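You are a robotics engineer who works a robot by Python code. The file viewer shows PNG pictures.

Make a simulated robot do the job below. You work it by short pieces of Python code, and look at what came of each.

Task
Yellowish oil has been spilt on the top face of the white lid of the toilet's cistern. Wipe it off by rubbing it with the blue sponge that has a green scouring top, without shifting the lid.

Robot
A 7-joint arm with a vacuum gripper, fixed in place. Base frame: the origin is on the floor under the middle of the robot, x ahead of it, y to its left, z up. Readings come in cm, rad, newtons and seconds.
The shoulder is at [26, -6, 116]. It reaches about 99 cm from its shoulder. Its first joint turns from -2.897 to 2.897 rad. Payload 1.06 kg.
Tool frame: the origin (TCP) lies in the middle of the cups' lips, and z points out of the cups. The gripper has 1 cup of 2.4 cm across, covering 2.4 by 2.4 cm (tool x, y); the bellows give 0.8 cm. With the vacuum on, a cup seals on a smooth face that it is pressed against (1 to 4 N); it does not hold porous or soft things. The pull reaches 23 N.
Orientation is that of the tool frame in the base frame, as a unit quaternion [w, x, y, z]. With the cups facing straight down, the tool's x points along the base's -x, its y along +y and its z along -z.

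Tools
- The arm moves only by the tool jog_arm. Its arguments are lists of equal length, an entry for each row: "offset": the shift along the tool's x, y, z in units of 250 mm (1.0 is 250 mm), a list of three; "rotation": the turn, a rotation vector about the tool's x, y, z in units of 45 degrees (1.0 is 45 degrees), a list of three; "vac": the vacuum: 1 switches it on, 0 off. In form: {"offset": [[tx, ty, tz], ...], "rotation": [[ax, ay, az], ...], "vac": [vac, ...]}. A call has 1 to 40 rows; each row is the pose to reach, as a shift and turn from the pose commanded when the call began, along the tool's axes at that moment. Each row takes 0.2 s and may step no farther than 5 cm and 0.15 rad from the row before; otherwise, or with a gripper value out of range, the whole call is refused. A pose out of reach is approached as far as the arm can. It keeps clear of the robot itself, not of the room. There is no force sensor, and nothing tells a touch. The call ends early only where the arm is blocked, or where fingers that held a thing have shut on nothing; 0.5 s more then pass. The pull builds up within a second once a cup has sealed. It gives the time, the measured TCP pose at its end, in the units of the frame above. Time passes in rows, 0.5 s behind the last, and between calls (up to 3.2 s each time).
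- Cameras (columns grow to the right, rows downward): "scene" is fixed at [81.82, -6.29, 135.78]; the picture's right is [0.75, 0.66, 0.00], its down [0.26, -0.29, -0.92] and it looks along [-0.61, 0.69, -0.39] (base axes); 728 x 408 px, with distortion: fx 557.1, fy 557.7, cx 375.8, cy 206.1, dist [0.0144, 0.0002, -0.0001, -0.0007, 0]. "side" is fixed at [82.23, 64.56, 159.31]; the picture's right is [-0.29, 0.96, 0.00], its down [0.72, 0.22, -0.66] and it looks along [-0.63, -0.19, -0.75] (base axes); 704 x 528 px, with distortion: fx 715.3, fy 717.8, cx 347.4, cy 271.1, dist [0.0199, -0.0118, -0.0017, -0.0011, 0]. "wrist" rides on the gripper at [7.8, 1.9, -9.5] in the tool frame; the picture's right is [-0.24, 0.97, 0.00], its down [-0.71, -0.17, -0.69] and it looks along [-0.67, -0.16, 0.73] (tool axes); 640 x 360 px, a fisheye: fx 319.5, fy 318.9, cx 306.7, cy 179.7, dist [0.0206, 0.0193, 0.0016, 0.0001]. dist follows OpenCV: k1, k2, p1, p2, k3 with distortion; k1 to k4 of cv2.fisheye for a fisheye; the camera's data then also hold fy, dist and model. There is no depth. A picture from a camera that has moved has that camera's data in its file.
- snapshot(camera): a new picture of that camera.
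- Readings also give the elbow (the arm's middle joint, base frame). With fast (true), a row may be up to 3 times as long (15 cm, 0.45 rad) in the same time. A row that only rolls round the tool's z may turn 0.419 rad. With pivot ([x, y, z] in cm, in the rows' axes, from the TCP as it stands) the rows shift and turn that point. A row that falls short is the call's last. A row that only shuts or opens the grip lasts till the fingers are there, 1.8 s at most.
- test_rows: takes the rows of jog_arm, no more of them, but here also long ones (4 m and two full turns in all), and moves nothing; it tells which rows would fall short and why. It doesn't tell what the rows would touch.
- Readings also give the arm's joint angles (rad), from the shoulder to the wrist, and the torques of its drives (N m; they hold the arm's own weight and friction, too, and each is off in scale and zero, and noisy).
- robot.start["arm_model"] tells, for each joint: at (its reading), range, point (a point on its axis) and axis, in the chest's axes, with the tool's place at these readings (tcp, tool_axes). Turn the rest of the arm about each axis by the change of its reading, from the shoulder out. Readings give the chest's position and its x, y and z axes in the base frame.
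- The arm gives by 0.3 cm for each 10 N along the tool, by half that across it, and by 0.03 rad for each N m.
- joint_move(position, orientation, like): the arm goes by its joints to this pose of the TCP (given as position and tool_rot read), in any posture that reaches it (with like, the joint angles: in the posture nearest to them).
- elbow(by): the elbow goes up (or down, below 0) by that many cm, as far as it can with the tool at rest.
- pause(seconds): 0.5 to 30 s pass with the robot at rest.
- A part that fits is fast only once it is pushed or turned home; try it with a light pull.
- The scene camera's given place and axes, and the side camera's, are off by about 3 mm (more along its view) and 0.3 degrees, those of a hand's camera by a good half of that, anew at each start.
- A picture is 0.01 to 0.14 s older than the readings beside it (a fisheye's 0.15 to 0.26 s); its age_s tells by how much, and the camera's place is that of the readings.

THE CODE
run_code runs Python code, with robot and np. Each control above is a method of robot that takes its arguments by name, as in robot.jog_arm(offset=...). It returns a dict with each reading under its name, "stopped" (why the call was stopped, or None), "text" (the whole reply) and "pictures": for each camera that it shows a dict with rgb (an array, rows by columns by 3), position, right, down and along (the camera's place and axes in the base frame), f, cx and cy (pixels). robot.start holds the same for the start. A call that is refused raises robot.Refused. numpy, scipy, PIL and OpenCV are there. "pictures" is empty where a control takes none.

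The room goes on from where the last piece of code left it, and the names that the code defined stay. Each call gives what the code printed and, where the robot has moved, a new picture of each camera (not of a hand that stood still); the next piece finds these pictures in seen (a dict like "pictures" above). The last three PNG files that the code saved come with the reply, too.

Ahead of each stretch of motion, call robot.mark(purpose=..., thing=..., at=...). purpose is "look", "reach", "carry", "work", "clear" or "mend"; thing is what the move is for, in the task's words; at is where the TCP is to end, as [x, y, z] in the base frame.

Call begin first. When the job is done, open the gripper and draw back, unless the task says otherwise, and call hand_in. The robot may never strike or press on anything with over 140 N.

Request:
begin()

```text
The code runs in /workdir/runs/start0.
clock: 0.0
position: [58.21, 40.31, 103.54]
tool_rot: [-0.002, 0.0, 1.0, 0.0]
joint angles: [-1.079, 0.632, 0.007, 1.74, -0.005, 0.77, 1.089]
joint torques: [-0.18, -32.01, -0.59, -9.78, -0.31, -0.04, 0.05]
elbow: [39.15, 18.29, 146.85]
chest position: [26.2, 0.14, 116.0]
chest axes: [[1.0, -0.0002, -0.001], [0.0002, 1.0, -0.0007], [0.001, 0.0007, 1.0]]
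at 0 s; pictures: scene, wrist, side
```

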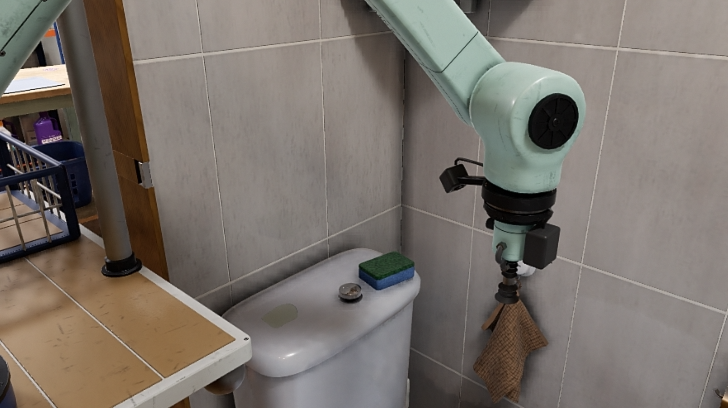

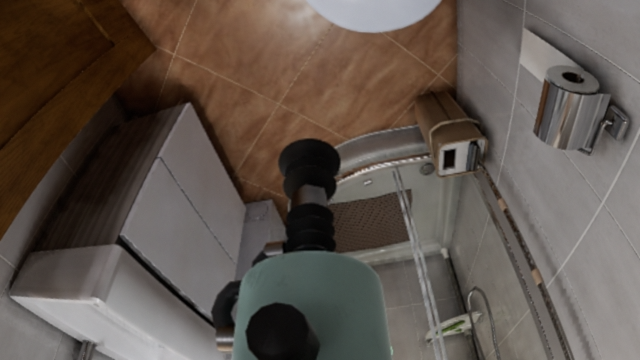

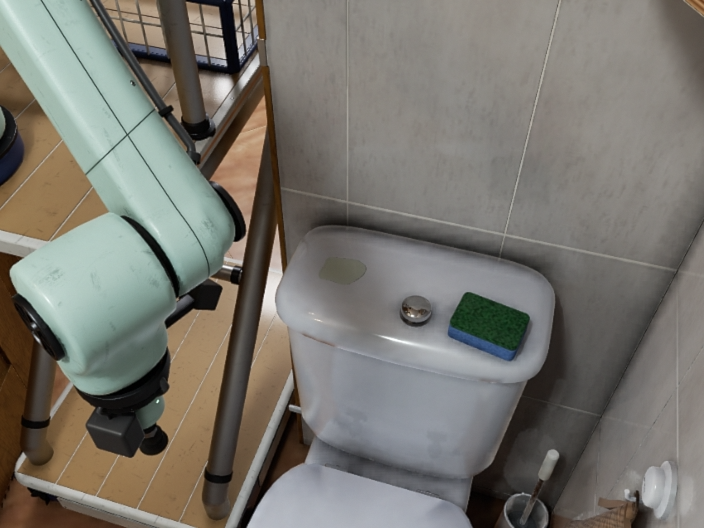

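```python
import cv2, json
from PIL import Image
S=robot.start
print(S.keys())
print(S['text'])
print(S['arm_model'])
for k,p in S['pictures'].items():
    print(k,{a:(b if a!='rgb' else b.shape) for a,b in p.items()})
def crop(p,box,s,name):
    im=Image.fromarray(p['rgb']).crop(box); im=im.resize((im.width*s,im.height*s),Image.BICUBIC); im.save(name)
crop(S['pictures']['scene'],(210,230,440,390),5,'a.png')
crop(S['pictures']['side'],(265,210,565,400),4,'b.png')
```

```text
dict_keys(['stopped', 'text', 'clock', 'position', 'tool_rot', 'joint angles', 'joint torques', 'elbow', 'chest position', 'chest axes', 'pictures', 'arm_model'])
clock: 0.0
position: [58.21, 40.31, 103.54]
tool_rot: [-0.002, 0.0, 1.0, 0.0]
joint angles: [-1.079, 0.632, 0.007, 1.74, -0.005, 0.77, 1.089]
joint torques: [-0.18, -32.01, -0.59, -9.78, -0.31, -0.04, 0.05]
elbow: [39.15, 18.29, 146.85]
chest position: [26.2, 0.14, 116.0]
chest axes: [[1.0, -0.0002, -0.001], [0.0002, 1.0, -0.0007], [0.001, 0.0007, 1.0]]
{'at': [-1.07949, 0.63129, 0.00646, 1.74097, -0.00541, 0.76952, 1.08874], 'range': [[-2.86234, 2.86234], [-1.46608, 2.05949], [-2.56563, 2.56563], [0.03491, 2.56563], [-2.86234, 2.86234], [-2.00713, 2.00713], [-3.00197, 3.00197]], 'point': [[-0.1, -6.07, -14.95], [-0.11, -6.08, 0.05], [3.33, 0.37, 10.07], [12.85, 18.24, 31.12], [17.98, 27.98, 25.46], [32.07, 40.2, 7.57], [32.08, 40.2, 0.57]], 'axis': [[0.001, 0.0007, -1.0], [-0.8817, 0.4718, -0.0005], [0.2777, 0.5198, 0.8079], [-0.8841, 0.4672, 0.0033], [0.3233, 0.6169, -0.7176], [-0.886, 0.4637, -0.0006], [0.001, 0.0007, -1.0]], 'slides': [False, False, False, False, False, False, False], 'tcp': [32.09, 40.21, -12.23], 'tool_axes': [[-1.0, 0.0002, -0.001], [0.0002, 1.0, 0.0007], [0.001, 0.0007, -1.0]]}
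scene {'position': array([ 81.82,  -6.29, 135.78]), 'right': array([0.7476, 0.6641, 0.    ]), 'down': array([ 0.2605, -0.2933, -0.9198]), 'along': array([-0.6109,  0.6877, -0.3923]), 'f': 557.1, 'cx': 375.8, 'cy': 206.1, 'fy': 557.7, 'dist': array([ 0.0144,  0.0002, -0.0001, -0.0007,  0.    ]), 'model': 'radial', 'age_s': 0.049, 'rgb': (408, 728, 3)}
wrist {'position': array([ 50.36,  42.08, 113.15]), 'right': array([ 2.360e-01,  9.718e-01, -2.000e-04]), 'down': array([ 0.7084, -0.172 ,  0.6845]), 'along': array([ 0.6651, -0.1618, -0.729 ]), 'f': 319.5, 'cx': 306.7, 'cy': 179.7, 'fy': 318.9, 'dist': array([0.0206, 0.0193, 0.0016, 0.0001]), 'model': 'fisheye', 'age_s': 0.236, 'rgb': (360, 640, 3)}
side {'position': array([ 82.23,  64.56, 159.31]), 'right': array([-0.2901,  0.957 ,  0.    ]), 'down': array([ 0.7165,  0.2171, -0.663 ]), 'along': array([-0.6345, -0.1923, -0.7486]), 'f': 715.3, 'cx': 347.4, 'cy': 271.1, 'fy': 717.8, 'dist': array([ 0.0199, -0.0118, -0.0017, -0.0011,  0.    ]), 'model': 'radial', 'age_s': 0.029, 'rgb': (528, 704, 3)}
at 0 s; pictures: a.png, b.png
```

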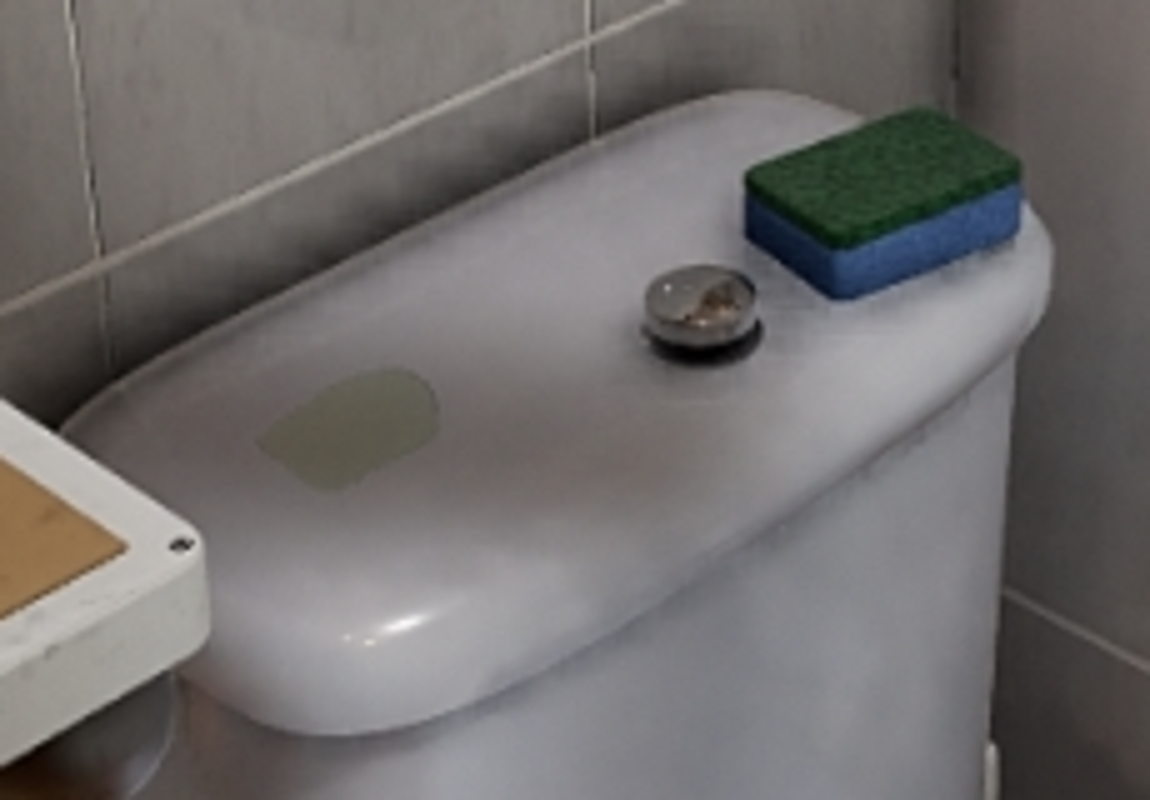

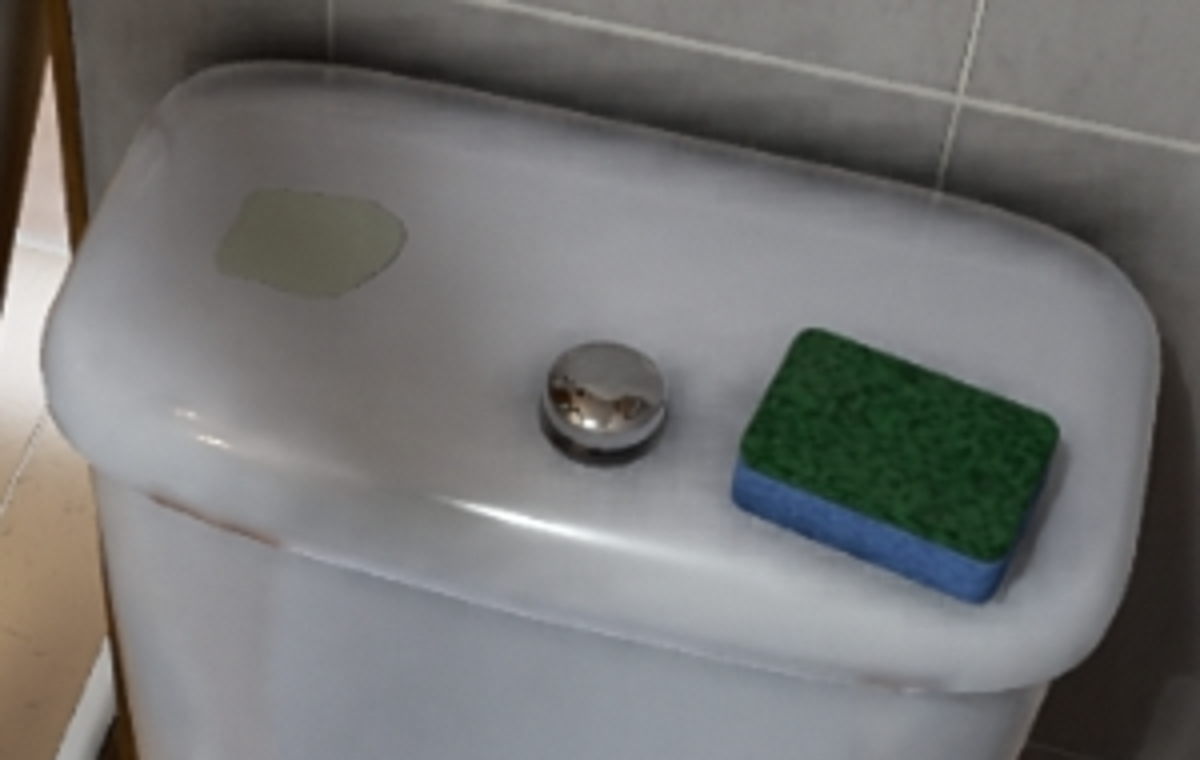

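```python
np.set_printoptions(precision=2,suppress=True)
def K(p): return np.array([[p['f'],0,p['cx']],[0,p['fy'],p['cy']],[0,0,1.]])
def Rm(p): return np.array([p['right'],p['down'],p['along']],float)
def ray(p,uv):
    uv=np.array(uv,float).reshape(-1,1,2)
    if p['model']=='fisheye': n=cv2.fisheye.undistortPoints(uv,K(p),np.array(p['dist'],float))
    else: n=cv2.undistortPoints(uv,K(p),np.array(p['dist'],float))
    n=n.reshape(-1,2); d=np.c_[n,np.ones(len(n))]@Rm(p)
    return (d/np.linalg.norm(d,axis=1)[:,None])
def proj(p,X):
    X=np.array(X,float).reshape(-1,3); c=(X-p['position'])@Rm(p).T
    if p['model']=='fisheye': uv,_=cv2.fisheye.projectPoints(c.reshape(-1,1,3),np.zeros(3),np.zeros(3),K(p),np.array(p['dist'],float))
    else: uv,_=cv2.projectPoints(c,np.zeros(3),np.zeros(3),K(p),np.array(p['dist'],float))
    return uv.reshape(-1,2)
def tri(*obs):
    A=np.zeros((3,3));b=np.zeros(3)
    for p,uv in obs:
        d=ray(p,uv)[0];M=np.eye(3)-np.outer(d,d);A+=M;b+=M@p['position']
    X=np.linalg.solve(A,b)
    return X,[np.round(proj(p,X)[0]-uv,1) for p,uv in obs]
def onz(p,uv,z):
    d=ray(p,uv);return p['position']+d*((z-p['position'][2])/d[:,2])[:,None]
sc=S['pictures']['scene'];sd=S['pictures']['side']
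A=lambda u,v:np.array([210+(u+.5)/5-.5,230+(v+.5)/5-.5])
B=lambda u,v:np.array([265+(u+.5)/4-.5,210+(v+.5)/4-.5])
for n,a,b in [('sp back-left',(738,172),(806,321)),('sp front-left',(842,243),(735,458)),('sp front-right',(1030,160),(996,563)),('sp back-right',(925,102),(1066,420)),('bottom fl',(842,303),(728,500)),('bottom fr',(1024,238),(985,608)),('button top',(700,297),(606,387)),('oil c',(352,428),(310,240)),('oil bl',(257,441),(252,188)),('oil fl',(330,492),(216,262))]:
    print(n,*tri((sc,A(*a)),(sd,B(*b))))
print(proj(sc,S['position']),proj(sd,S['position']))
crop(sc,(470,240,560,320),10,'a.png');crop(sd,(110,390,200,470),10,'b.png')
```

```text
sp back-left [16.52 61.82 83.48] [array([-0. , -0.1]), array([0., 0.])]
sp front-left [22.92 60.64 83.33] [array([0., 0.]), array([ 0. , -0.1])]
sp front-right [24.85 69.51 83.78] [array([0.4, 0.4]), array([ 0., -1.])]
sp back-right [18.28 70.96 83.52] [array([0., 0.]), array([ 0. , -0.1])]
bottom fl [22.85 60.65 80.79] [array([-0.2, -0.2]), array([0. , 0.4])]
bottom fr [24.35 69.69 80.23] [array([-0.4, -0.4]), array([0. , 0.7])]
button top [20.38 55.72 82.26] [array([-0., -0.]), array([ 0., -0.])]
oil c [15.45 43.51 80.6 ] [array([0.1, 0.1]), array([ 0. , -0.1])]
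oil bl [13.77 40.73 80.76] [array([-0. , -0.1]), array([0., 0.])]
oil fl [17.7  40.61 80.68] [array([-0.5, -0.5]), array([0. , 0.8])]
[[501.16 298.96]] [[158.51 440.12]]
at 0 s; pictures: a.png, b.png
```

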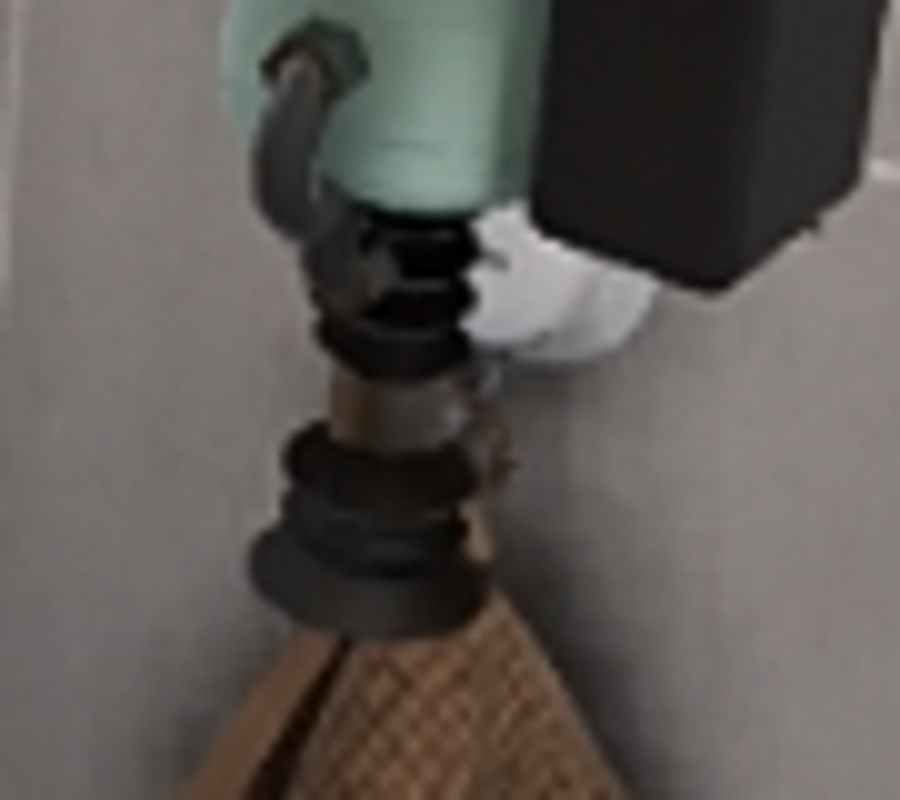

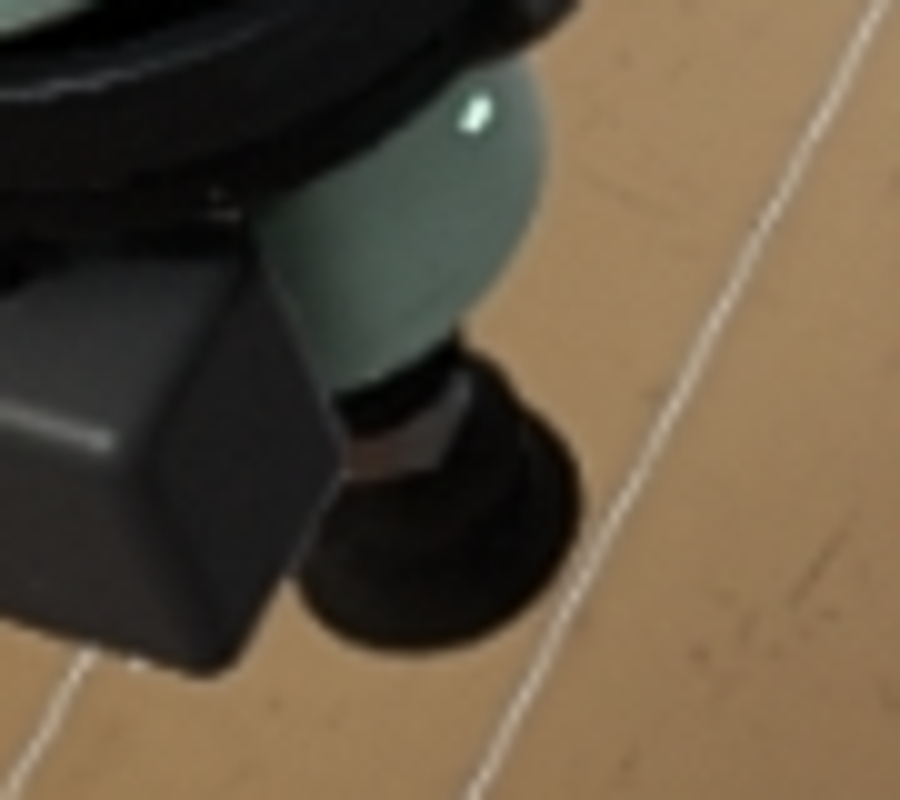

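```python
print(tri((sc,np.array([506.3,296.5])),(sd,np.array([153.3,442.]))), S['position'])
def topmap(p,z,x0=4,x1=34,y0=30,y1=80,s=22,grid=True):
    ys=y0+(np.arange(int((y1-y0)*s))+.5)/s; xs=x0+(np.arange(int((x1-x0)*s))+.5)/s
    Y,X=np.meshgrid(ys,xs)
    uv=proj(p,np.c_[X.ravel(),Y.ravel(),np.full(X.size,z)]).astype(np.float32)
    im=cv2.remap(p['rgb'],uv[:,0].reshape(X.shape),uv[:,1].reshape(X.shape),cv2.INTER_CUBIC)
    if grid:
        for x in range(int(np.ceil(x0/5))*5,int(x1)+1,5):
            r=int((x-x0)*s); cv2.line(im,(0,r),(im.shape[1],r),(255,255,0),1); cv2.putText(im,str(x),(2,r-2),0,.45,(255,0,0),1)
        for y in range(int(np.ceil(y0/5))*5,int(y1)+1,5):
            c=int((y-y0)*s); cv2.line(im,(c,0),(c,im.shape[0]),(255,255,0),1); cv2.putText(im,str(y),(c+2,12),0,.45,(255,0,0),1)
    return im
Image.fromarray(topmap(sd,80.6)).save('a.png');Image.fromarray(topmap(sc,80.6)).save('b.png')
# wall tile crossings
print(tri((sc,A(102,260)),(sd,np.array([347.5,201.5]))))
print(tri((sc,A(589,41)),(sd,B(958,100))))
print(tri((sc,np.array([401.5,204.5])),(sd,np.array([677,270.]))))
```

```text
(array([ 58.78,  40.24, 104.14]), [array([-0.2, -0.2]), array([-0.1,  0.3])]) [58.21, 40.31, 103.54]
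(array([ 4.84, 41.12, 84.14]), [array([0.2, 0.2]), array([ 0. , -0.4])])
(array([ 4.78, 65.22, 83.94]), [array([0.1, 0.1]), array([ 0. , -0.2])])
(array([ 4.86, 89.51, 83.93]), [array([-0.3, -0.3]), array([0. , 0.6])])
at 0 s; pictures: a.png, b.png
```

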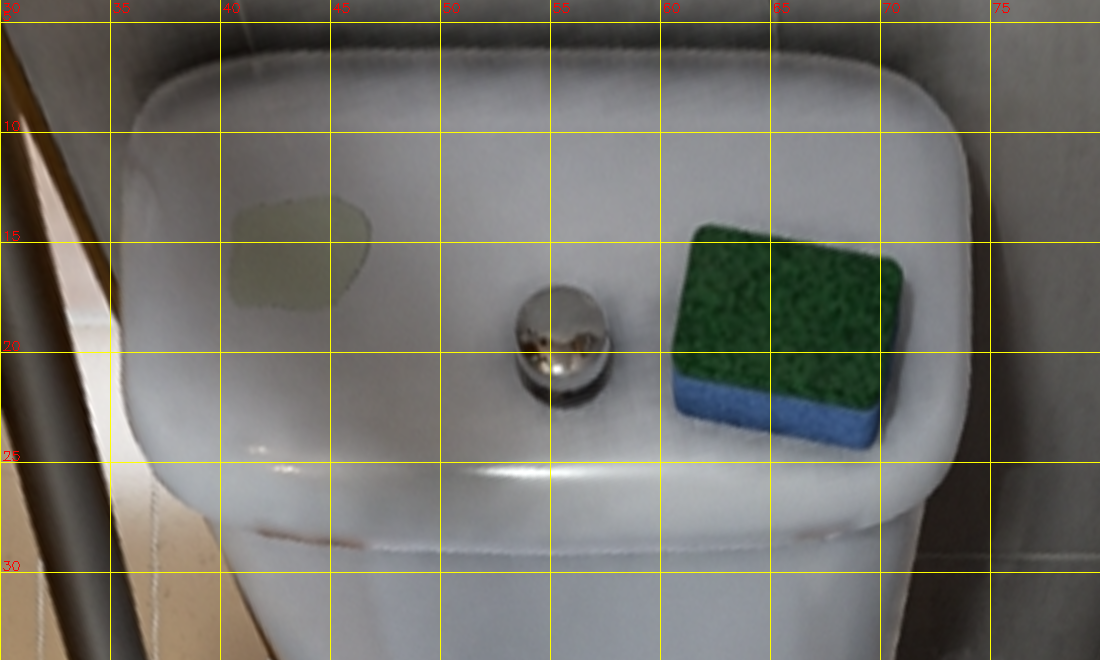

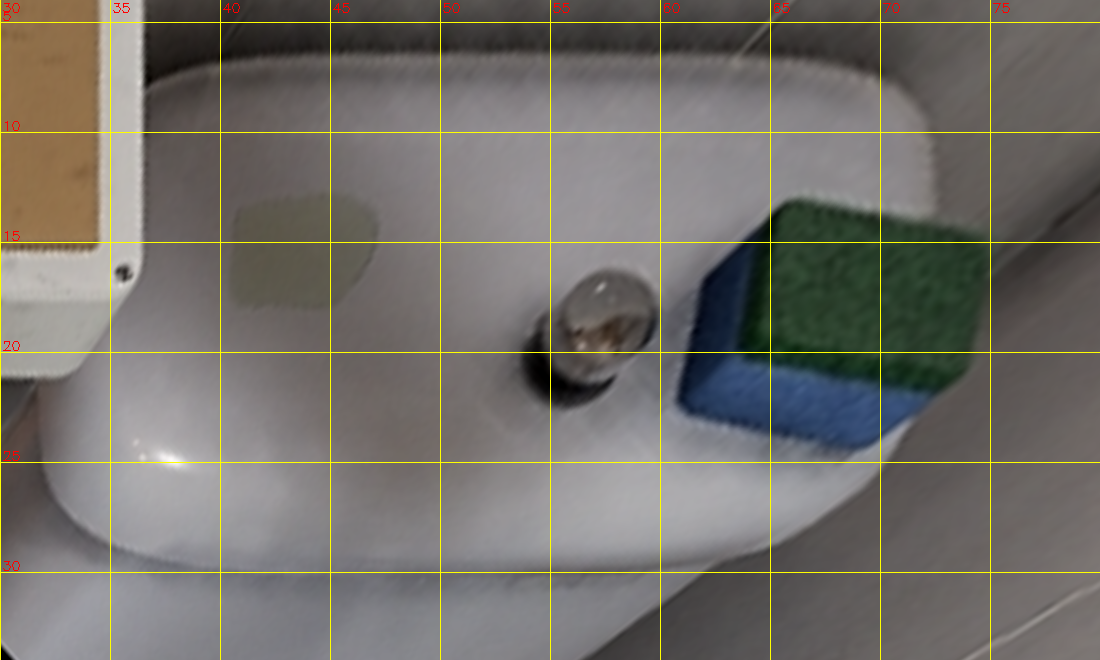

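```python
print('post',tri((sc,np.array([121.5,266])),(sd,np.array([200,128.]))))
X,_=tri((sc,np.array([121.5,268])),(sd,np.array([200,130.])))
print('table corner',onz(sc,[(250,338),(140,266),(120,408)],X[2]))
print('side table edge',onz(sd,[(0,232),(48,243),(200,152),(258,62)],X[2]))
print('cam',tri((sc,np.array([453,179])),(sd,np.array([207,295.]))))
print('box',tri((sc,np.array([541,246])),(sd,np.array([115,432.]))))
print('cap',tri((sc,np.array([553,121])),(sd,np.array([38,326.]))))
crop(sc,(330,0,620,320),3,'a.png');crop(sd,(0,0,352,528),2,'b.png')
```

```text
post (array([10.29, 21.24, 97.61]), [array([0.6, 0.7]), array([-0.1, -1. ])])
table corner [[36.49 23.31 97.3 ]
 [11.38 23.21 97.3 ]
 [36.16  8.55 97.3 ]]
side table edge [[35.87  6.62 97.3 ]
 [35.79 13.14 97.3 ]
 [14.93 23.32 97.3 ]
 [-7.68 22.81 97.3 ]]
cam (array([ 49.78,  42.74, 114.27]), [array([0.5, 0.5]), array([ 0., -1.])])
box (array([ 61.83,  40.2 , 111.13]), [array([-0.2, -0.2]), array([-0.1,  0.4])])
cap (array([ 62.13,  38.52, 123.84]), [array([-0.7, -0.6]), array([-0.1,  1.2])])
at 0 s; pictures: a.png, b.png
```

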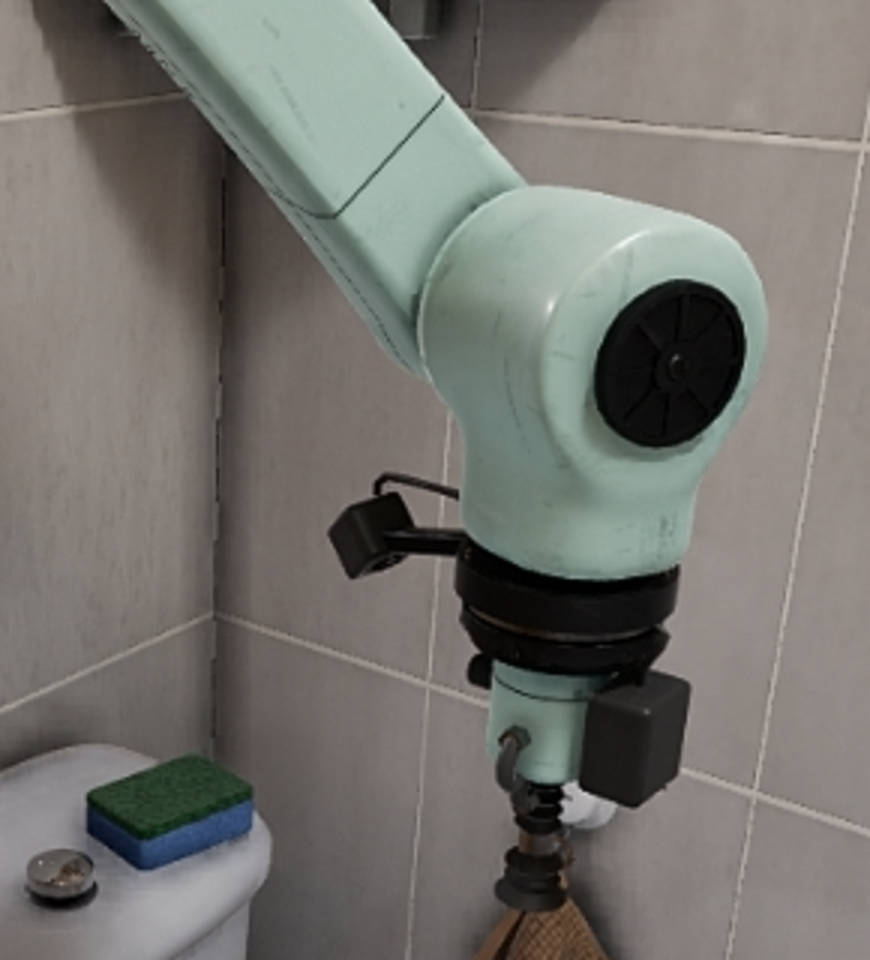

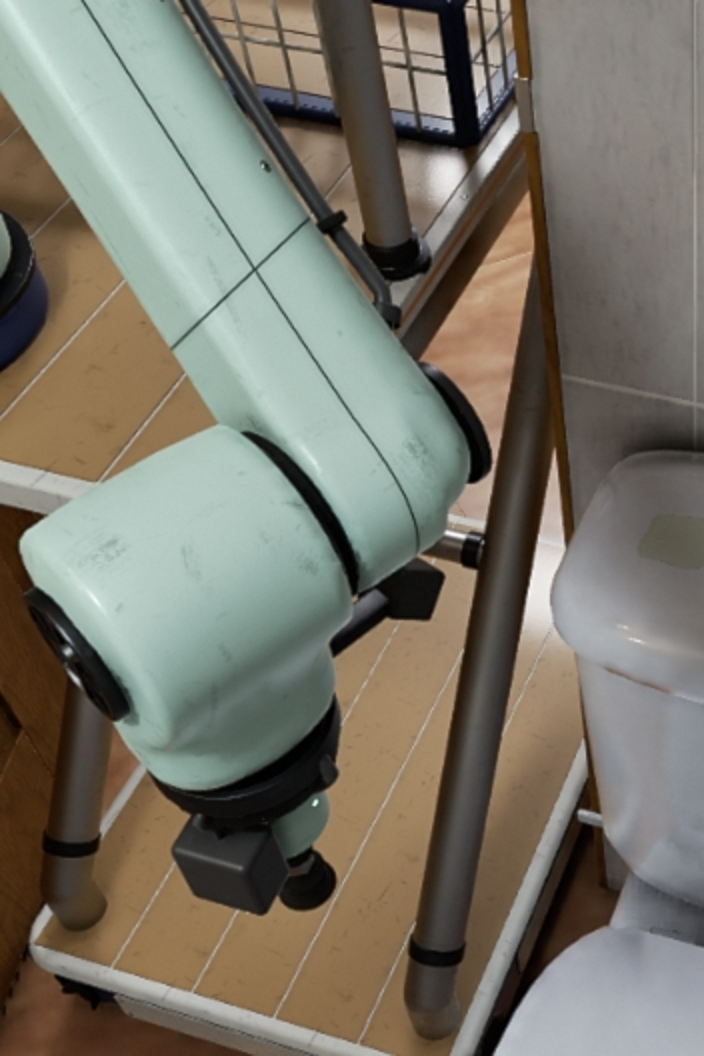

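```python
from scipy.spatial.transform import Rotation as Rot
from scipy.optimize import least_squares
M=S['arm_model'];CP=np.array(S['chest position']);CA=np.array(S['chest axes']).T
q0=np.array(M['at']);PT=np.array(M['point']);AX=np.array(M['axis']);AX/=np.linalg.norm(AX,axis=1)[:,None];RG=np.array(M['range'])
def fkall(q):
    R=np.eye(3);t=np.zeros(3);out=[]
    for i in range(7):
        Ri=Rot.from_rotvec(AX[i]*(q[i]-q0[i])).as_matrix();ti=PT[i]-Ri@PT[i]
        t=R@ti+t;R=R@Ri;out.append((CA@R,CA@t+CP))
    return out
def fk(q):
    R,t=fkall(q)[-1];return R@np.array(M['tcp'])+t,R@np.array(M['tool_axes']).T
def jpts(q):
    T=fkall(q);return np.array([T[i][0]@PT[i]+T[i][1] for i in range(7)]),np.array([T[i][0]@AX[i] for i in range(7)])
print(fk(q0));P,Ax=jpts(q0);print(P)
off=np.array([0.57,-0.07,0.5])
im=cv2.resize(sd['rgb'][:,:352].copy(),None,fx=2,fy=2,interpolation=cv2.INTER_CUBIC)
for s in range(-6,15,1):
    u=(proj(sd,P[5]+off+Ax[5]*s)[0]*2+.5).astype(int);cv2.circle(im,tuple(u),2,(255,0,0),-1)
    if s%2==0: cv2.putText(im,str(s),tuple(u+[3,12]),0,.45,(255,0,0),1)
for s in np.linspace(0,1,20):
    u=(proj(sd,P[5]*(1-s)+P[3]*s+off)[0]*2+.5).astype(int);cv2.circle(im,tuple(u),2,(0,0,255),-1)
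Image.fromarray(im).save('a.png')
r=robot.test_rows(offset=[[(58.21-20.3)/25,(65.7-40.31)/25,(103.54-88)/25]],rotation=[[0,0,-2]],vac=[0]);print(r)
```

```text
(array([ 58.29,  40.34, 103.71]), array([[-1.,  0.,  0.],
       [ 0.,  1., -0.],
       [-0., -0., -1.]]))
[[ 26.08  -5.94 101.05]
 [ 26.09  -5.94 116.05]
 [ 29.54   0.52 126.07]
 [ 39.08  18.4  147.09]
 [ 44.21  28.13 141.42]
 [ 58.29  40.34 123.51]
 [ 58.29  40.33 116.51]]
{'stopped': None, 'text': 'every row is in reach', 'every row is in reach': '', 'pictures': {}}
at 0 s; pictures: scene, wrist, side, a.png
```

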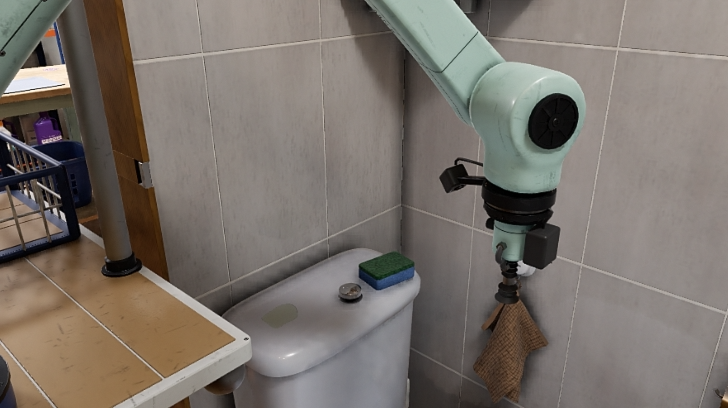

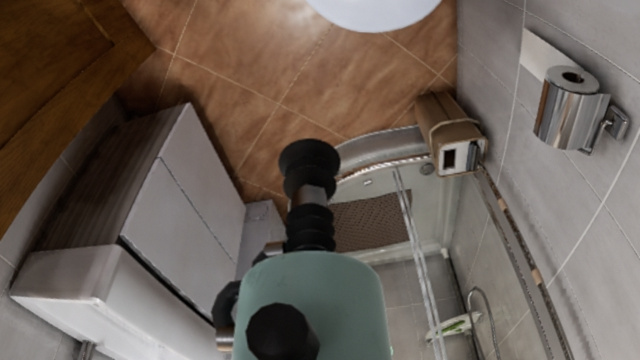

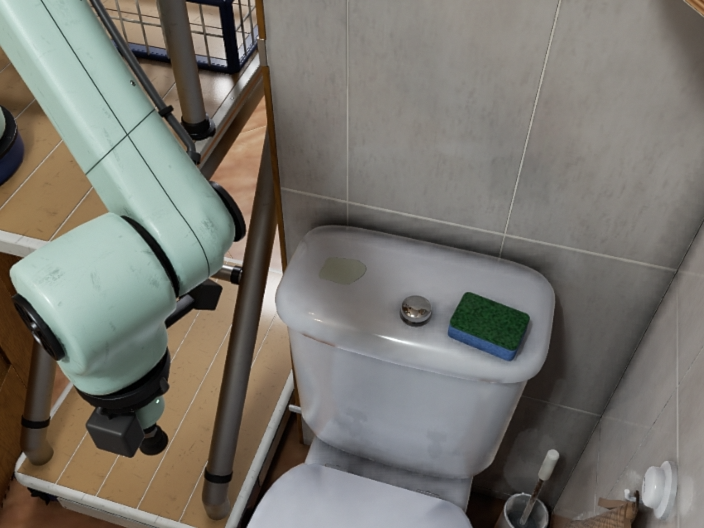

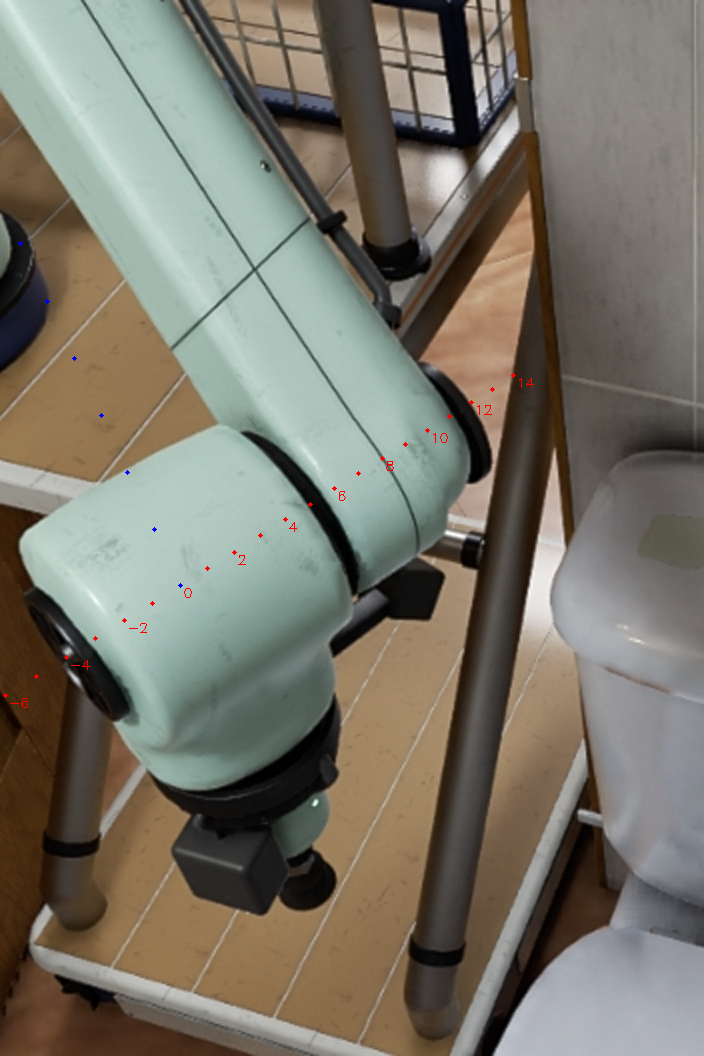

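```python
R0=np.diag([-1.,1,-1])
def Ryaw(deg): return Rot.from_euler('z',deg,degrees=True).as_matrix()@R0
def ik(p,R,qs,fix=None,w=0.02):
    def res(q):
        x,Rq=fk(q);r=[x-p,30*Rot.from_matrix(Rq@R.T).as_rotvec(),w*(q-qs)]
        if fix: r.append([10*(q[fix[0]]-fix[1])])
        return np.concatenate(r)
    s=least_squares(res,np.clip(qs,RG[:,0]+.01,RG[:,1]-.01),bounds=(RG[:,0],RG[:,1]))
    return s.x,np.linalg.norm(s.fun[:6])
for j5 in (2.55,-2.55):
  for yaw in (-90,110):
    print('j5',j5,'yaw',yaw)
    best=None
    for j7 in (-2,0,2):
        q,e=ik(np.array([20.3,65.7,88]),Ryaw(yaw),np.array([-1.55,.9,0,1.3,j5,-.9,j7]),fix=(4,j5))
        if best is None or e<best[1]: best=(q,e)
    q,e=best;print(q,e,jpts(q)[0][3])
    for p in [(20.3,65.7,82.3),(12.5,64,82.3),(12.5,50,82.3),(15,39,82.3)]:
        q,e=ik(np.array(p),Ryaw(yaw),q);P,Ax=jpts(q);print('  ',p,q,round(e,3),'elbow',P[3],'cap',P[5]+11.7*Ax[5])
```

```text
j5 2.55 yaw -90
[-1.35  1.32  0.52  0.89  2.55 -1.05  0.25] 2.343866570298361e-05 [ 32.99  34.4  123.14]
   (20.3, 65.7, 82.3) [-1.37  1.42  0.5   0.83  2.54 -1.    0.24] 0.0 elbow [ 32.42  35.   119.02] cap [ 31.68  68.44 102.1 ]
   (12.5, 64, 82.3) [-1.47  1.4   0.5   0.88  2.54 -0.98  0.36] 0.0 elbow [ 28.2   35.38 119.71] cap [ 23.45  68.14 102.1 ]
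   (12.5, 50, 82.3) [-1.41  1.16  0.46  1.51  2.41 -0.65  0.66] 0.0 elbow [ 30.78  33.08 129.48] cap [ 21.77  57.14 102.1 ]
   (15, 39, 82.3) [-1.42  1.01  0.36  1.88  2.29 -0.4   0.86] 0.0 elbow [ 30.19  30.89 134.8 ] cap [ 22.67  47.84 102.1 ]
j5 2.55 yaw 110
[-1.36  1.32  0.49  0.88  2.59 -1.05  3.  ] 0.529598876836093 [ 32.67  34.46 123.11]
   (20.3, 65.7, 82.3) [-1.39  1.4   0.43  0.85  2.62 -0.98  3.  ] 0.0 elbow [ 31.77  35.04 119.65] cap [ 31.75  68.13 102.1 ]
   (12.5, 64, 82.3) [-1.56  1.34  0.23  0.93  2.86 -0.9   3.  ] 0.545 elbow [ 25.43  35.19 121.81] cap [ 24.21  66.81 102.  ]
   (12.5, 50, 82.3) [-1.52  1.09  0.2   1.59  2.86 -0.51  3.  ] 3.016 elbow [ 27.38  32.42 131.92] cap [ 25.77  53.97 101.47]
   (15, 39, 82.3) [-1.5   0.96  0.14  1.98  2.86 -0.22  3.  ] 3.095 elbow [ 28.08  30.12 136.56] cap [ 28.69  42.7  101.41]
j5 -2.55 yaw -90
[-1.81  1.21 -0.49  1.15 -2.55 -0.92 -0.34] 1.3887647004234681e-05 [ 18.52  33.3  127.38]
   (20.3, 65.7, 82.3) [-1.79  1.31 -0.48  1.1  -2.52 -0.87 -0.34] 0.0 elbow [ 18.85  34.31 123.31] cap [ 31.33  61.79 102.1 ]
   (12.5, 64, 82.3) [-1.91  1.29 -0.47  1.14 -2.52 -0.85 -0.24] 0.0 elbow [ 14.23  33.07 123.97] cap [ 23.86  61.18 102.1 ]
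   (12.5, 50, 82.3) [-1.91  1.03 -0.27  1.76 -2.56 -0.43 -0.34] 0.0 elbow [ 14.78  29.75 134.04] cap [ 23.52  46.05 102.1 ]
   (15, 39, 82.3) [-1.74  0.92 -0.07  2.13 -2.64 -0.11 -0.37] 0.0 elbow [ 20.38  28.77 138.13] cap [ 25.91  34.77 102.1 ]
j5 -2.55 yaw 110
[-1.81  1.21 -0.49  1.15 -2.55 -0.92  2.46] 2.2117162956564626e-05 [ 18.52  33.3  127.37]
   (20.3, 65.7, 82.3) [-1.79  1.31 -0.48  1.1  -2.52 -0.87  2.45] 0.0 elbow [ 18.85  34.31 123.31] cap [ 31.33  61.8  102.1 ]
   (12.5, 64, 82.3) [-1.91  1.29 -0.47  1.14 -2.52 -0.85  2.55] 0.0 elbow [ 14.23  33.07 123.96] cap [ 23.86  61.19 102.1 ]
   (12.5, 50, 82.3) [-1.91  1.03 -0.27  1.76 -2.56 -0.43  2.45] 0.0 elbow [ 14.78  29.75 134.04] cap [ 23.52  46.05 102.1 ]
   (15, 39, 82.3) [-1.74  0.92 -0.07  2.13 -2.64 -0.11  2.42] 0.0 elbow [ 20.38  28.77 138.13] cap [ 25.91  34.78 102.1 ]
at 0 s; pictures: none, as the robot has not moved
```

```python
qT,e=ik(np.array([20.2,65.7,86.5]),Ryaw(-90),np.array([-1.35,1.32,.52,.89,2.55,-1.05,.25]),fix=(4,2.55));print(qT,e)
for s in np.linspace(0,1,11):
    q=q0+(qT-q0)*s;x,R=fk(q);P,Ax=jpts(q)
    print(round(s,1),'tcp',x,'z',R[:,2],'cam',x+R@[9,2.2,-10.5],'wrist',P[5],'cap',P[5]+11.7*Ax[5],'elb',P[3])
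def onx(p,uv,x,i=0):
    d=ray(p,uv);return p['position']+d*((x-p['position'][i])/d[:,i])[:,None]
print(onx(sc,[(368,12),(345,0)],4.8),onx(sc,[(475,12),(530,0)],89.5,1),onx(sd,[(695,5)],89.5,1))
Image.fromarray(np.vstack([topmap(sd,83.5,12,28,56,76,40),topmap(sc,83.5,12,28,56,76,40)])).save('a.png')
```

```text
[-1.36  1.34  0.52  0.88  2.55 -1.04  0.25] 4.1407811105196525e-07
0.0 tcp [ 58.29  40.34 103.71] z [ 0. -0. -1.] cam [ 49.29  42.54 114.21] wrist [ 58.29  40.34 123.51] cap [ 47.92  45.77 123.51] elb [ 39.08  18.4  147.09]
0.1 tcp [ 54.12  48.7  101.45] z [-0.07  0.26 -0.96] cam [ 46.07  48.46 112.9 ] wrist [ 55.58  43.56 120.51] cap [ 46.14  50.01 122.98] elb [ 39.17  20.75 145.06]
0.2 tcp [ 50.35  56.22 100.27] z [-0.1   0.48 -0.87] cam [ 42.92  54.03 111.93] wrist [ 52.25  46.67 117.51] cap [ 44.36  53.82 122.34] elb [ 39.06  22.97 142.9 ]
0.3 tcp [47.22 62.46 99.61] z [-0.06  0.65 -0.76] cam [ 40.01  59.12 111.14] wrist [ 48.37  49.64 114.66] cap [ 42.64  57.18 121.53] elb [ 38.78  25.06 140.6 ]
0.4 tcp [44.7  67.14 98.87] z [ 0.03  0.74 -0.67] cam [ 37.44  63.63 110.33] wrist [ 44.06  52.44 112.12] cap [ 41.01  60.08 120.45] elb [ 38.33  27.   138.2 ]
0.5 tcp [42.46 70.16 97.54] z [ 0.15  0.76 -0.63] cam [ 35.24  67.46 109.23] wrist [ 39.5   55.07 110.02] cap [ 39.48  62.52 119.03] elb [ 37.72  28.76 135.69]
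0.6 tcp [40.01 71.55 95.42] z [ 0.26  0.71 -0.66] cam [ 33.26  70.52 107.64] wrist [ 34.88  57.51 108.41] cap [ 38.01  64.54 117.23] elb [ 36.96  30.34 133.1 ]
0.7 tcp [36.78 71.47 92.65] z [ 0.32  0.59 -0.74] cam [ 31.26  72.75 105.46] wrist [ 30.43  59.79 107.32] cap [ 36.55  66.13 115.02] elb [ 36.07  31.72 130.43]
0.8 tcp [32.38 70.2  89.76] z [ 0.3   0.42 -0.86] cam [ 28.94  74.15 102.74] wrist [ 26.37  61.9  106.7 ] cap [ 35.02  67.32 112.42] elb [ 35.07  32.9  127.7 ]
0.9 tcp [26.74 68.13 87.46] z [ 0.19  0.22 -0.96] cam [26.03 74.76 99.78] wrist [ 22.91  63.87 106.41] cap [ 33.37  68.12 109.48] elb [ 33.97  33.86 124.93]
1.0 tcp [20.2 65.7 86.5] z [ 0. -0. -1.] cam [22.4 74.7 97. ] wrist [ 20.2  65.7 106.3] cap [ 31.55  68.55 106.3 ] elb [ 32.78  34.6  122.13]
[[  4.8   78.15 127.91]
 [  4.8   71.88 130.31]] [[ 21.83  89.5  128.09]
 [ 32.87  89.5  130.56]] [[-53.69  89.5   93.25]]
at 0 s; pictures: a.png
```

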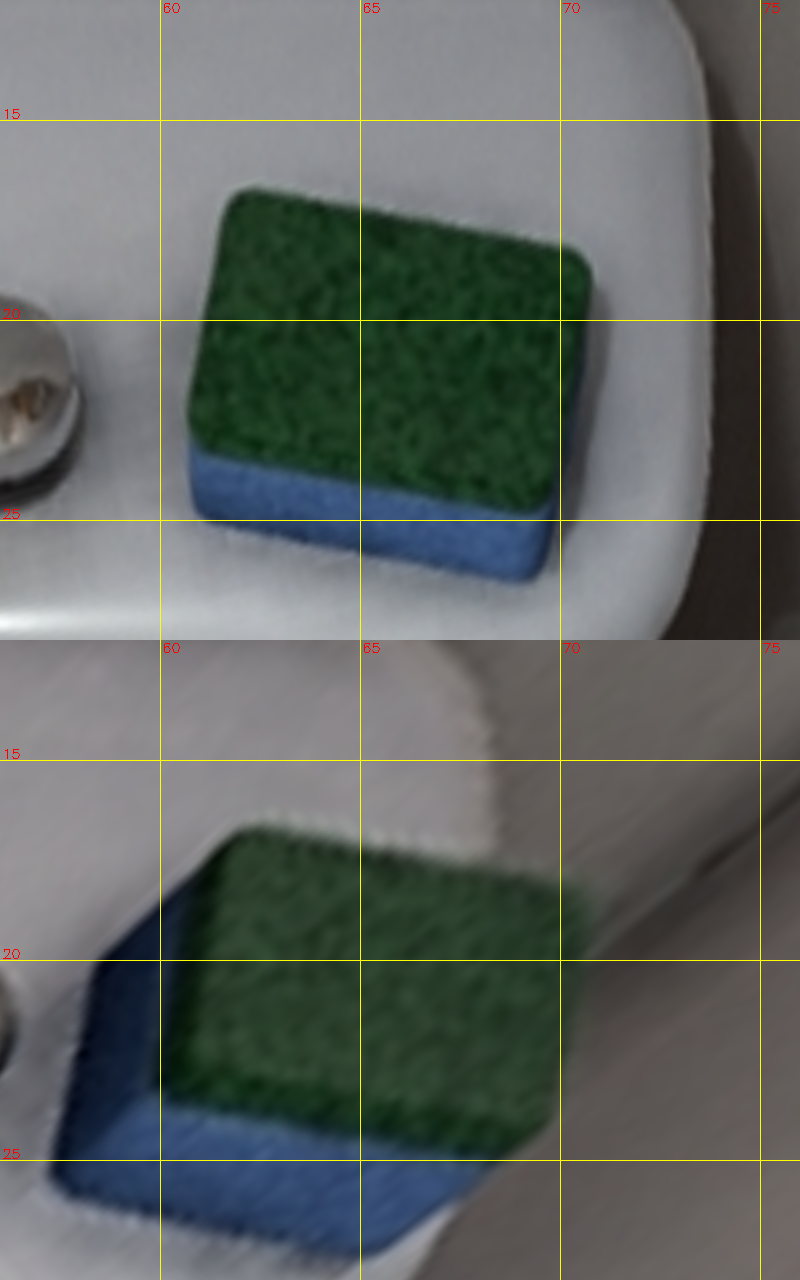

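```python
def quat(R):
    x=Rot.from_matrix(R).as_quat();return [float(x[3]),float(x[0]),float(x[1]),float(x[2])]
def Rq(q): return Rot.from_quat([q[1],q[2],q[3],q[0]]).as_matrix()
RW=Ryaw(-90);cmd=np.array([20.3,65.8,87.0])
qT,e=ik(cmd,RW,qT,fix=(4,2.55))
robot.mark(purpose='reach',thing='blue sponge with green scouring top',at=cmd.tolist())
r=robot.joint_move(position=cmd.tolist(),orientation=quat(RW),like=qT.tolist());print(r['text']);rH=r
```

```text
clock: 3.5
position: [20.33, 65.96, 86.89]
tool_rot: [-0.001, 0.707, 0.707, 0.002]
joint angles: [-1.342, 1.346, 0.564, 0.874, 2.501, -1.058, 0.26]
joint torques: [0.87, -44.34, 4.89, -9.6, 0.62, 0.0, -0.05]
elbow: [33.17, 34.85, 121.84]
chest position: [26.08, 0.09, 115.96]
chest axes: [[1.0, 0.0, -0.0008], [0.0, 1.0, -0.0012], [0.0008, 0.0012, 1.0]]
at 4 s; pictures: scene, wrist, side
```

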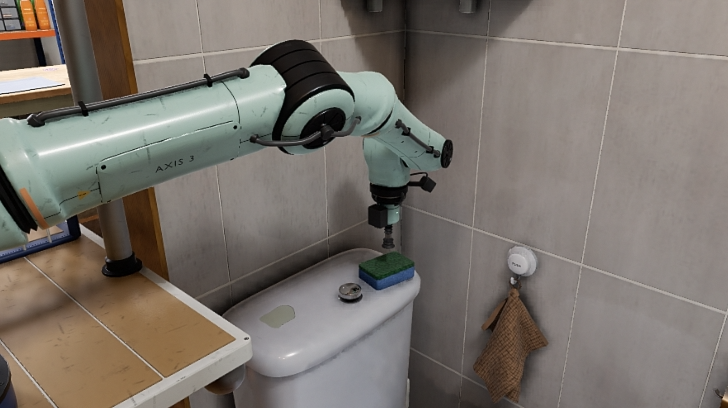

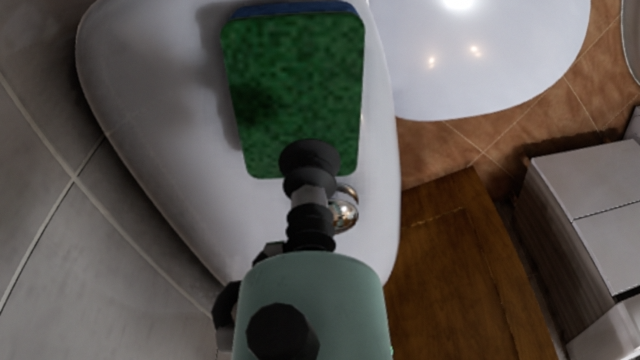

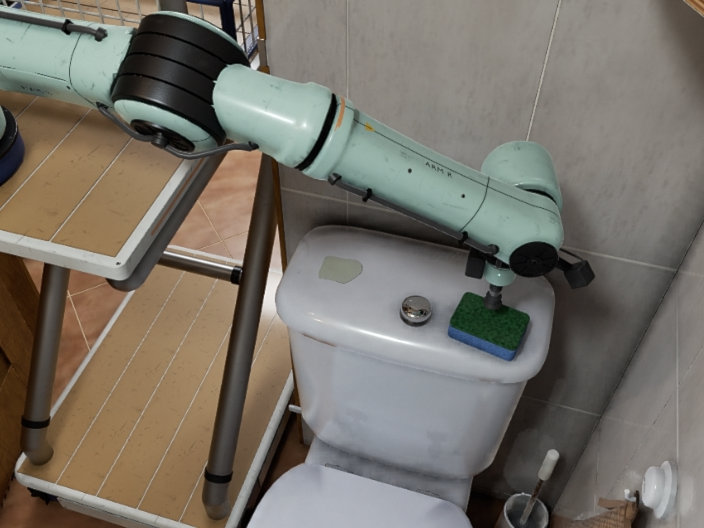

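```python
H=dict(seen)
print(proj(sc,rH['position']),proj(sd,rH['position']),proj(H['wrist'],rH['position']))
print(fk(np.array(rH['joint angles']))[0])
def cropa(p,box,s): 
    im=Image.fromarray(p['rgb']).crop(box); return np.array(im.resize((im.width*s,im.height*s),Image.BICUBIC))
Image.fromarray(cropa(H['scene'],(350,220,425,295),12)).save('a.png')
Image.fromarray(cropa(H['side'],(440,270,540,370),9)).save('b.png')
Image.fromarray(cropa(H['wrist'],(190,0,410,240),4)).save('c.png')
```

```text
[[386.33 246.76]] [[495.47 301.6 ]] [[307.22 160.98]]
[20.42 65.83 87.06]
at 4 s; pictures: a.png, b.png, c.png
```

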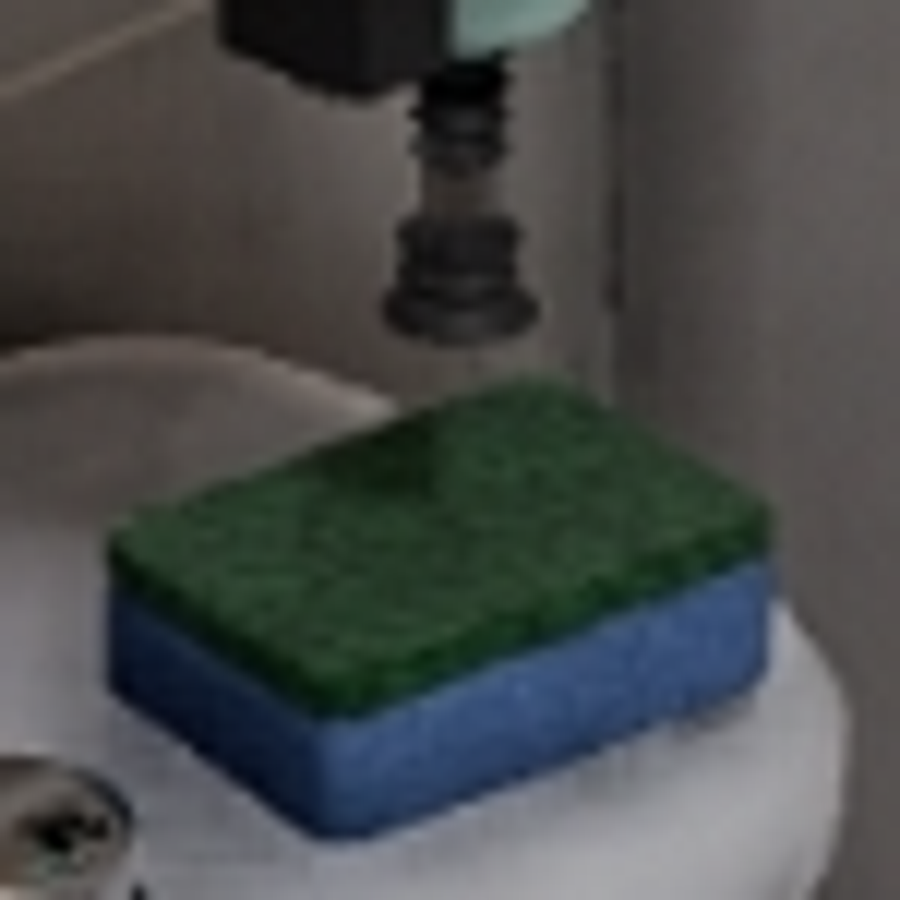

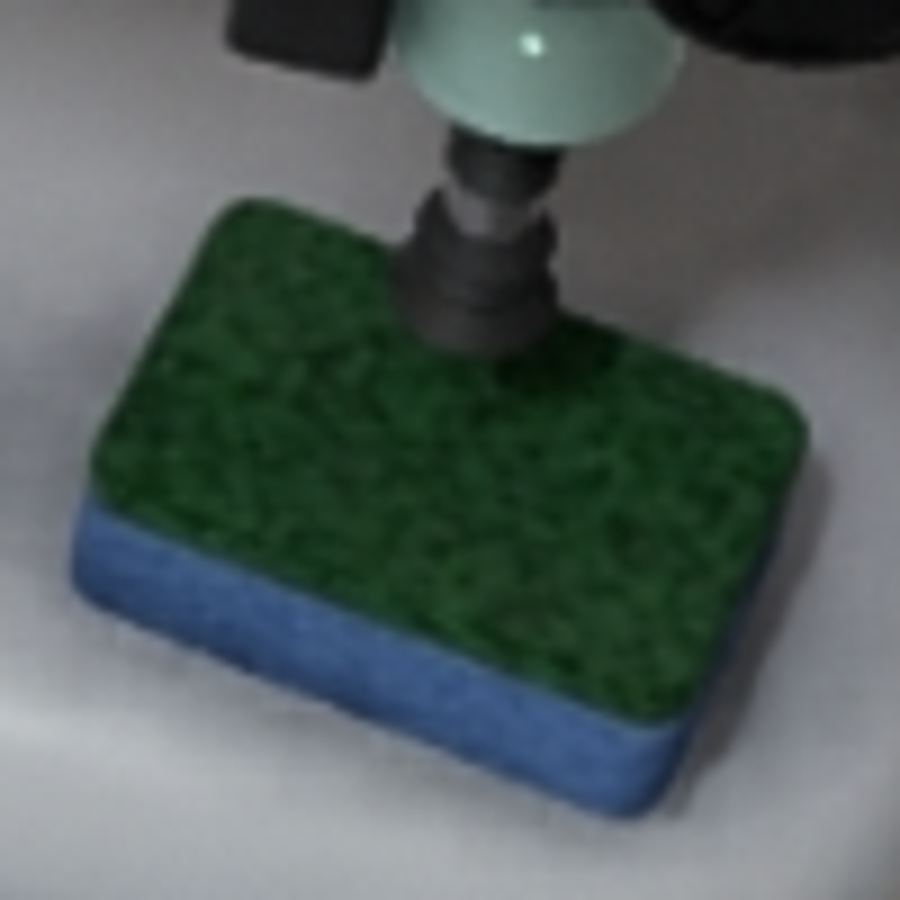

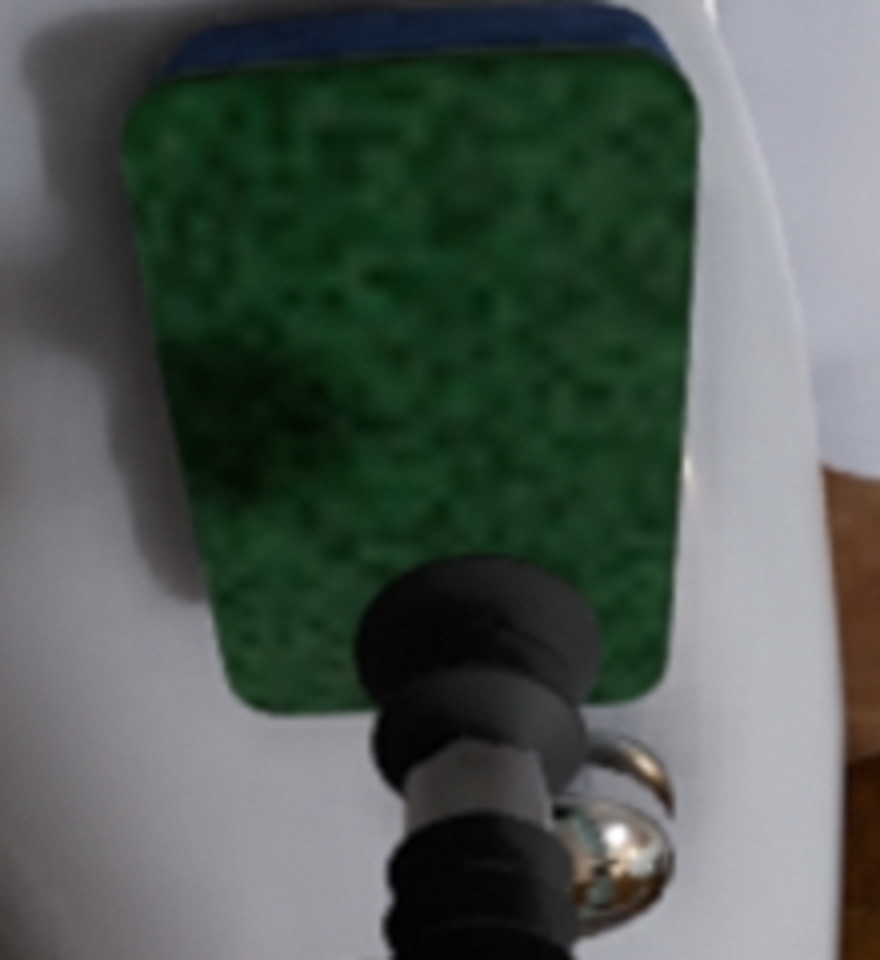

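```python
c,e=tri((sc,np.array([388.0,245.5])),(sd,np.array([492.4,302.4])));print(c,e,c-rH['position'])
sp=np.array([(180,505),(300,455),(440,400),(620,415),(720,475),(160,575),(260,650),(440,648),(600,585),(700,545)])/12-.5+[350,220]
dp=np.array([(120,405),(160,328),(200,250),(320,217),(380,240),(640,337),(740,375),(785,505),(750,585),(712,668),(560,692),(400,628),(200,548)])/9-.5+[440,270]
wp=np.array([(135,220),(172,400),(212,620),(330,714),(600,703),(675,580),(688,400),(698,180),(540,47),(400,54),(260,66)])/4-.5+[190,0]
def sdf(P,cx,cy,a,hx,hy,r=.8):
    d=P[:,:2]-[cx,cy];c,s=np.cos(a),np.sin(a);l=np.abs(np.c_[c*d[:,0]+s*d[:,1],-s*d[:,0]+c*d[:,1]])-[hx-r,hy-r]
    return np.linalg.norm(np.maximum(l,0),axis=1)+np.minimum(l.max(1),0)-r
s=least_squares(lambda v:np.r_[sdf(onz(sc,sp,v[0]),*v[1:]),sdf(onz(sd,dp,v[0]),*v[1:])],[83.5,20.8,65.8,-.19,3.3,4.7]);print(s.x,np.degrees(s.x[3]),s.fun.std());hx,hy=s.x[4:]
s2=least_squares(lambda v:sdf(onz(H['wrist'],wp,v[0]),*v[1:],hx,hy),[83.2,20.3,65.8,-.19]);print(s2.x,np.degrees(s2.x[3]),s2.fun.std())
```

```text
[21.09 65.59 87.54] [array([0.1, 0.1]), array([ 0. , -0.3])] [ 0.76 -0.37  0.65]
[83.56 20.67 65.73 -0.18  3.25  4.67] -10.326665999545337 0.13804837511036094
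[82.51 19.79 65.96 -0.19] -11.119761933761533 0.05825081164556095
at 4 s; pictures: none, as the robot has not moved
```

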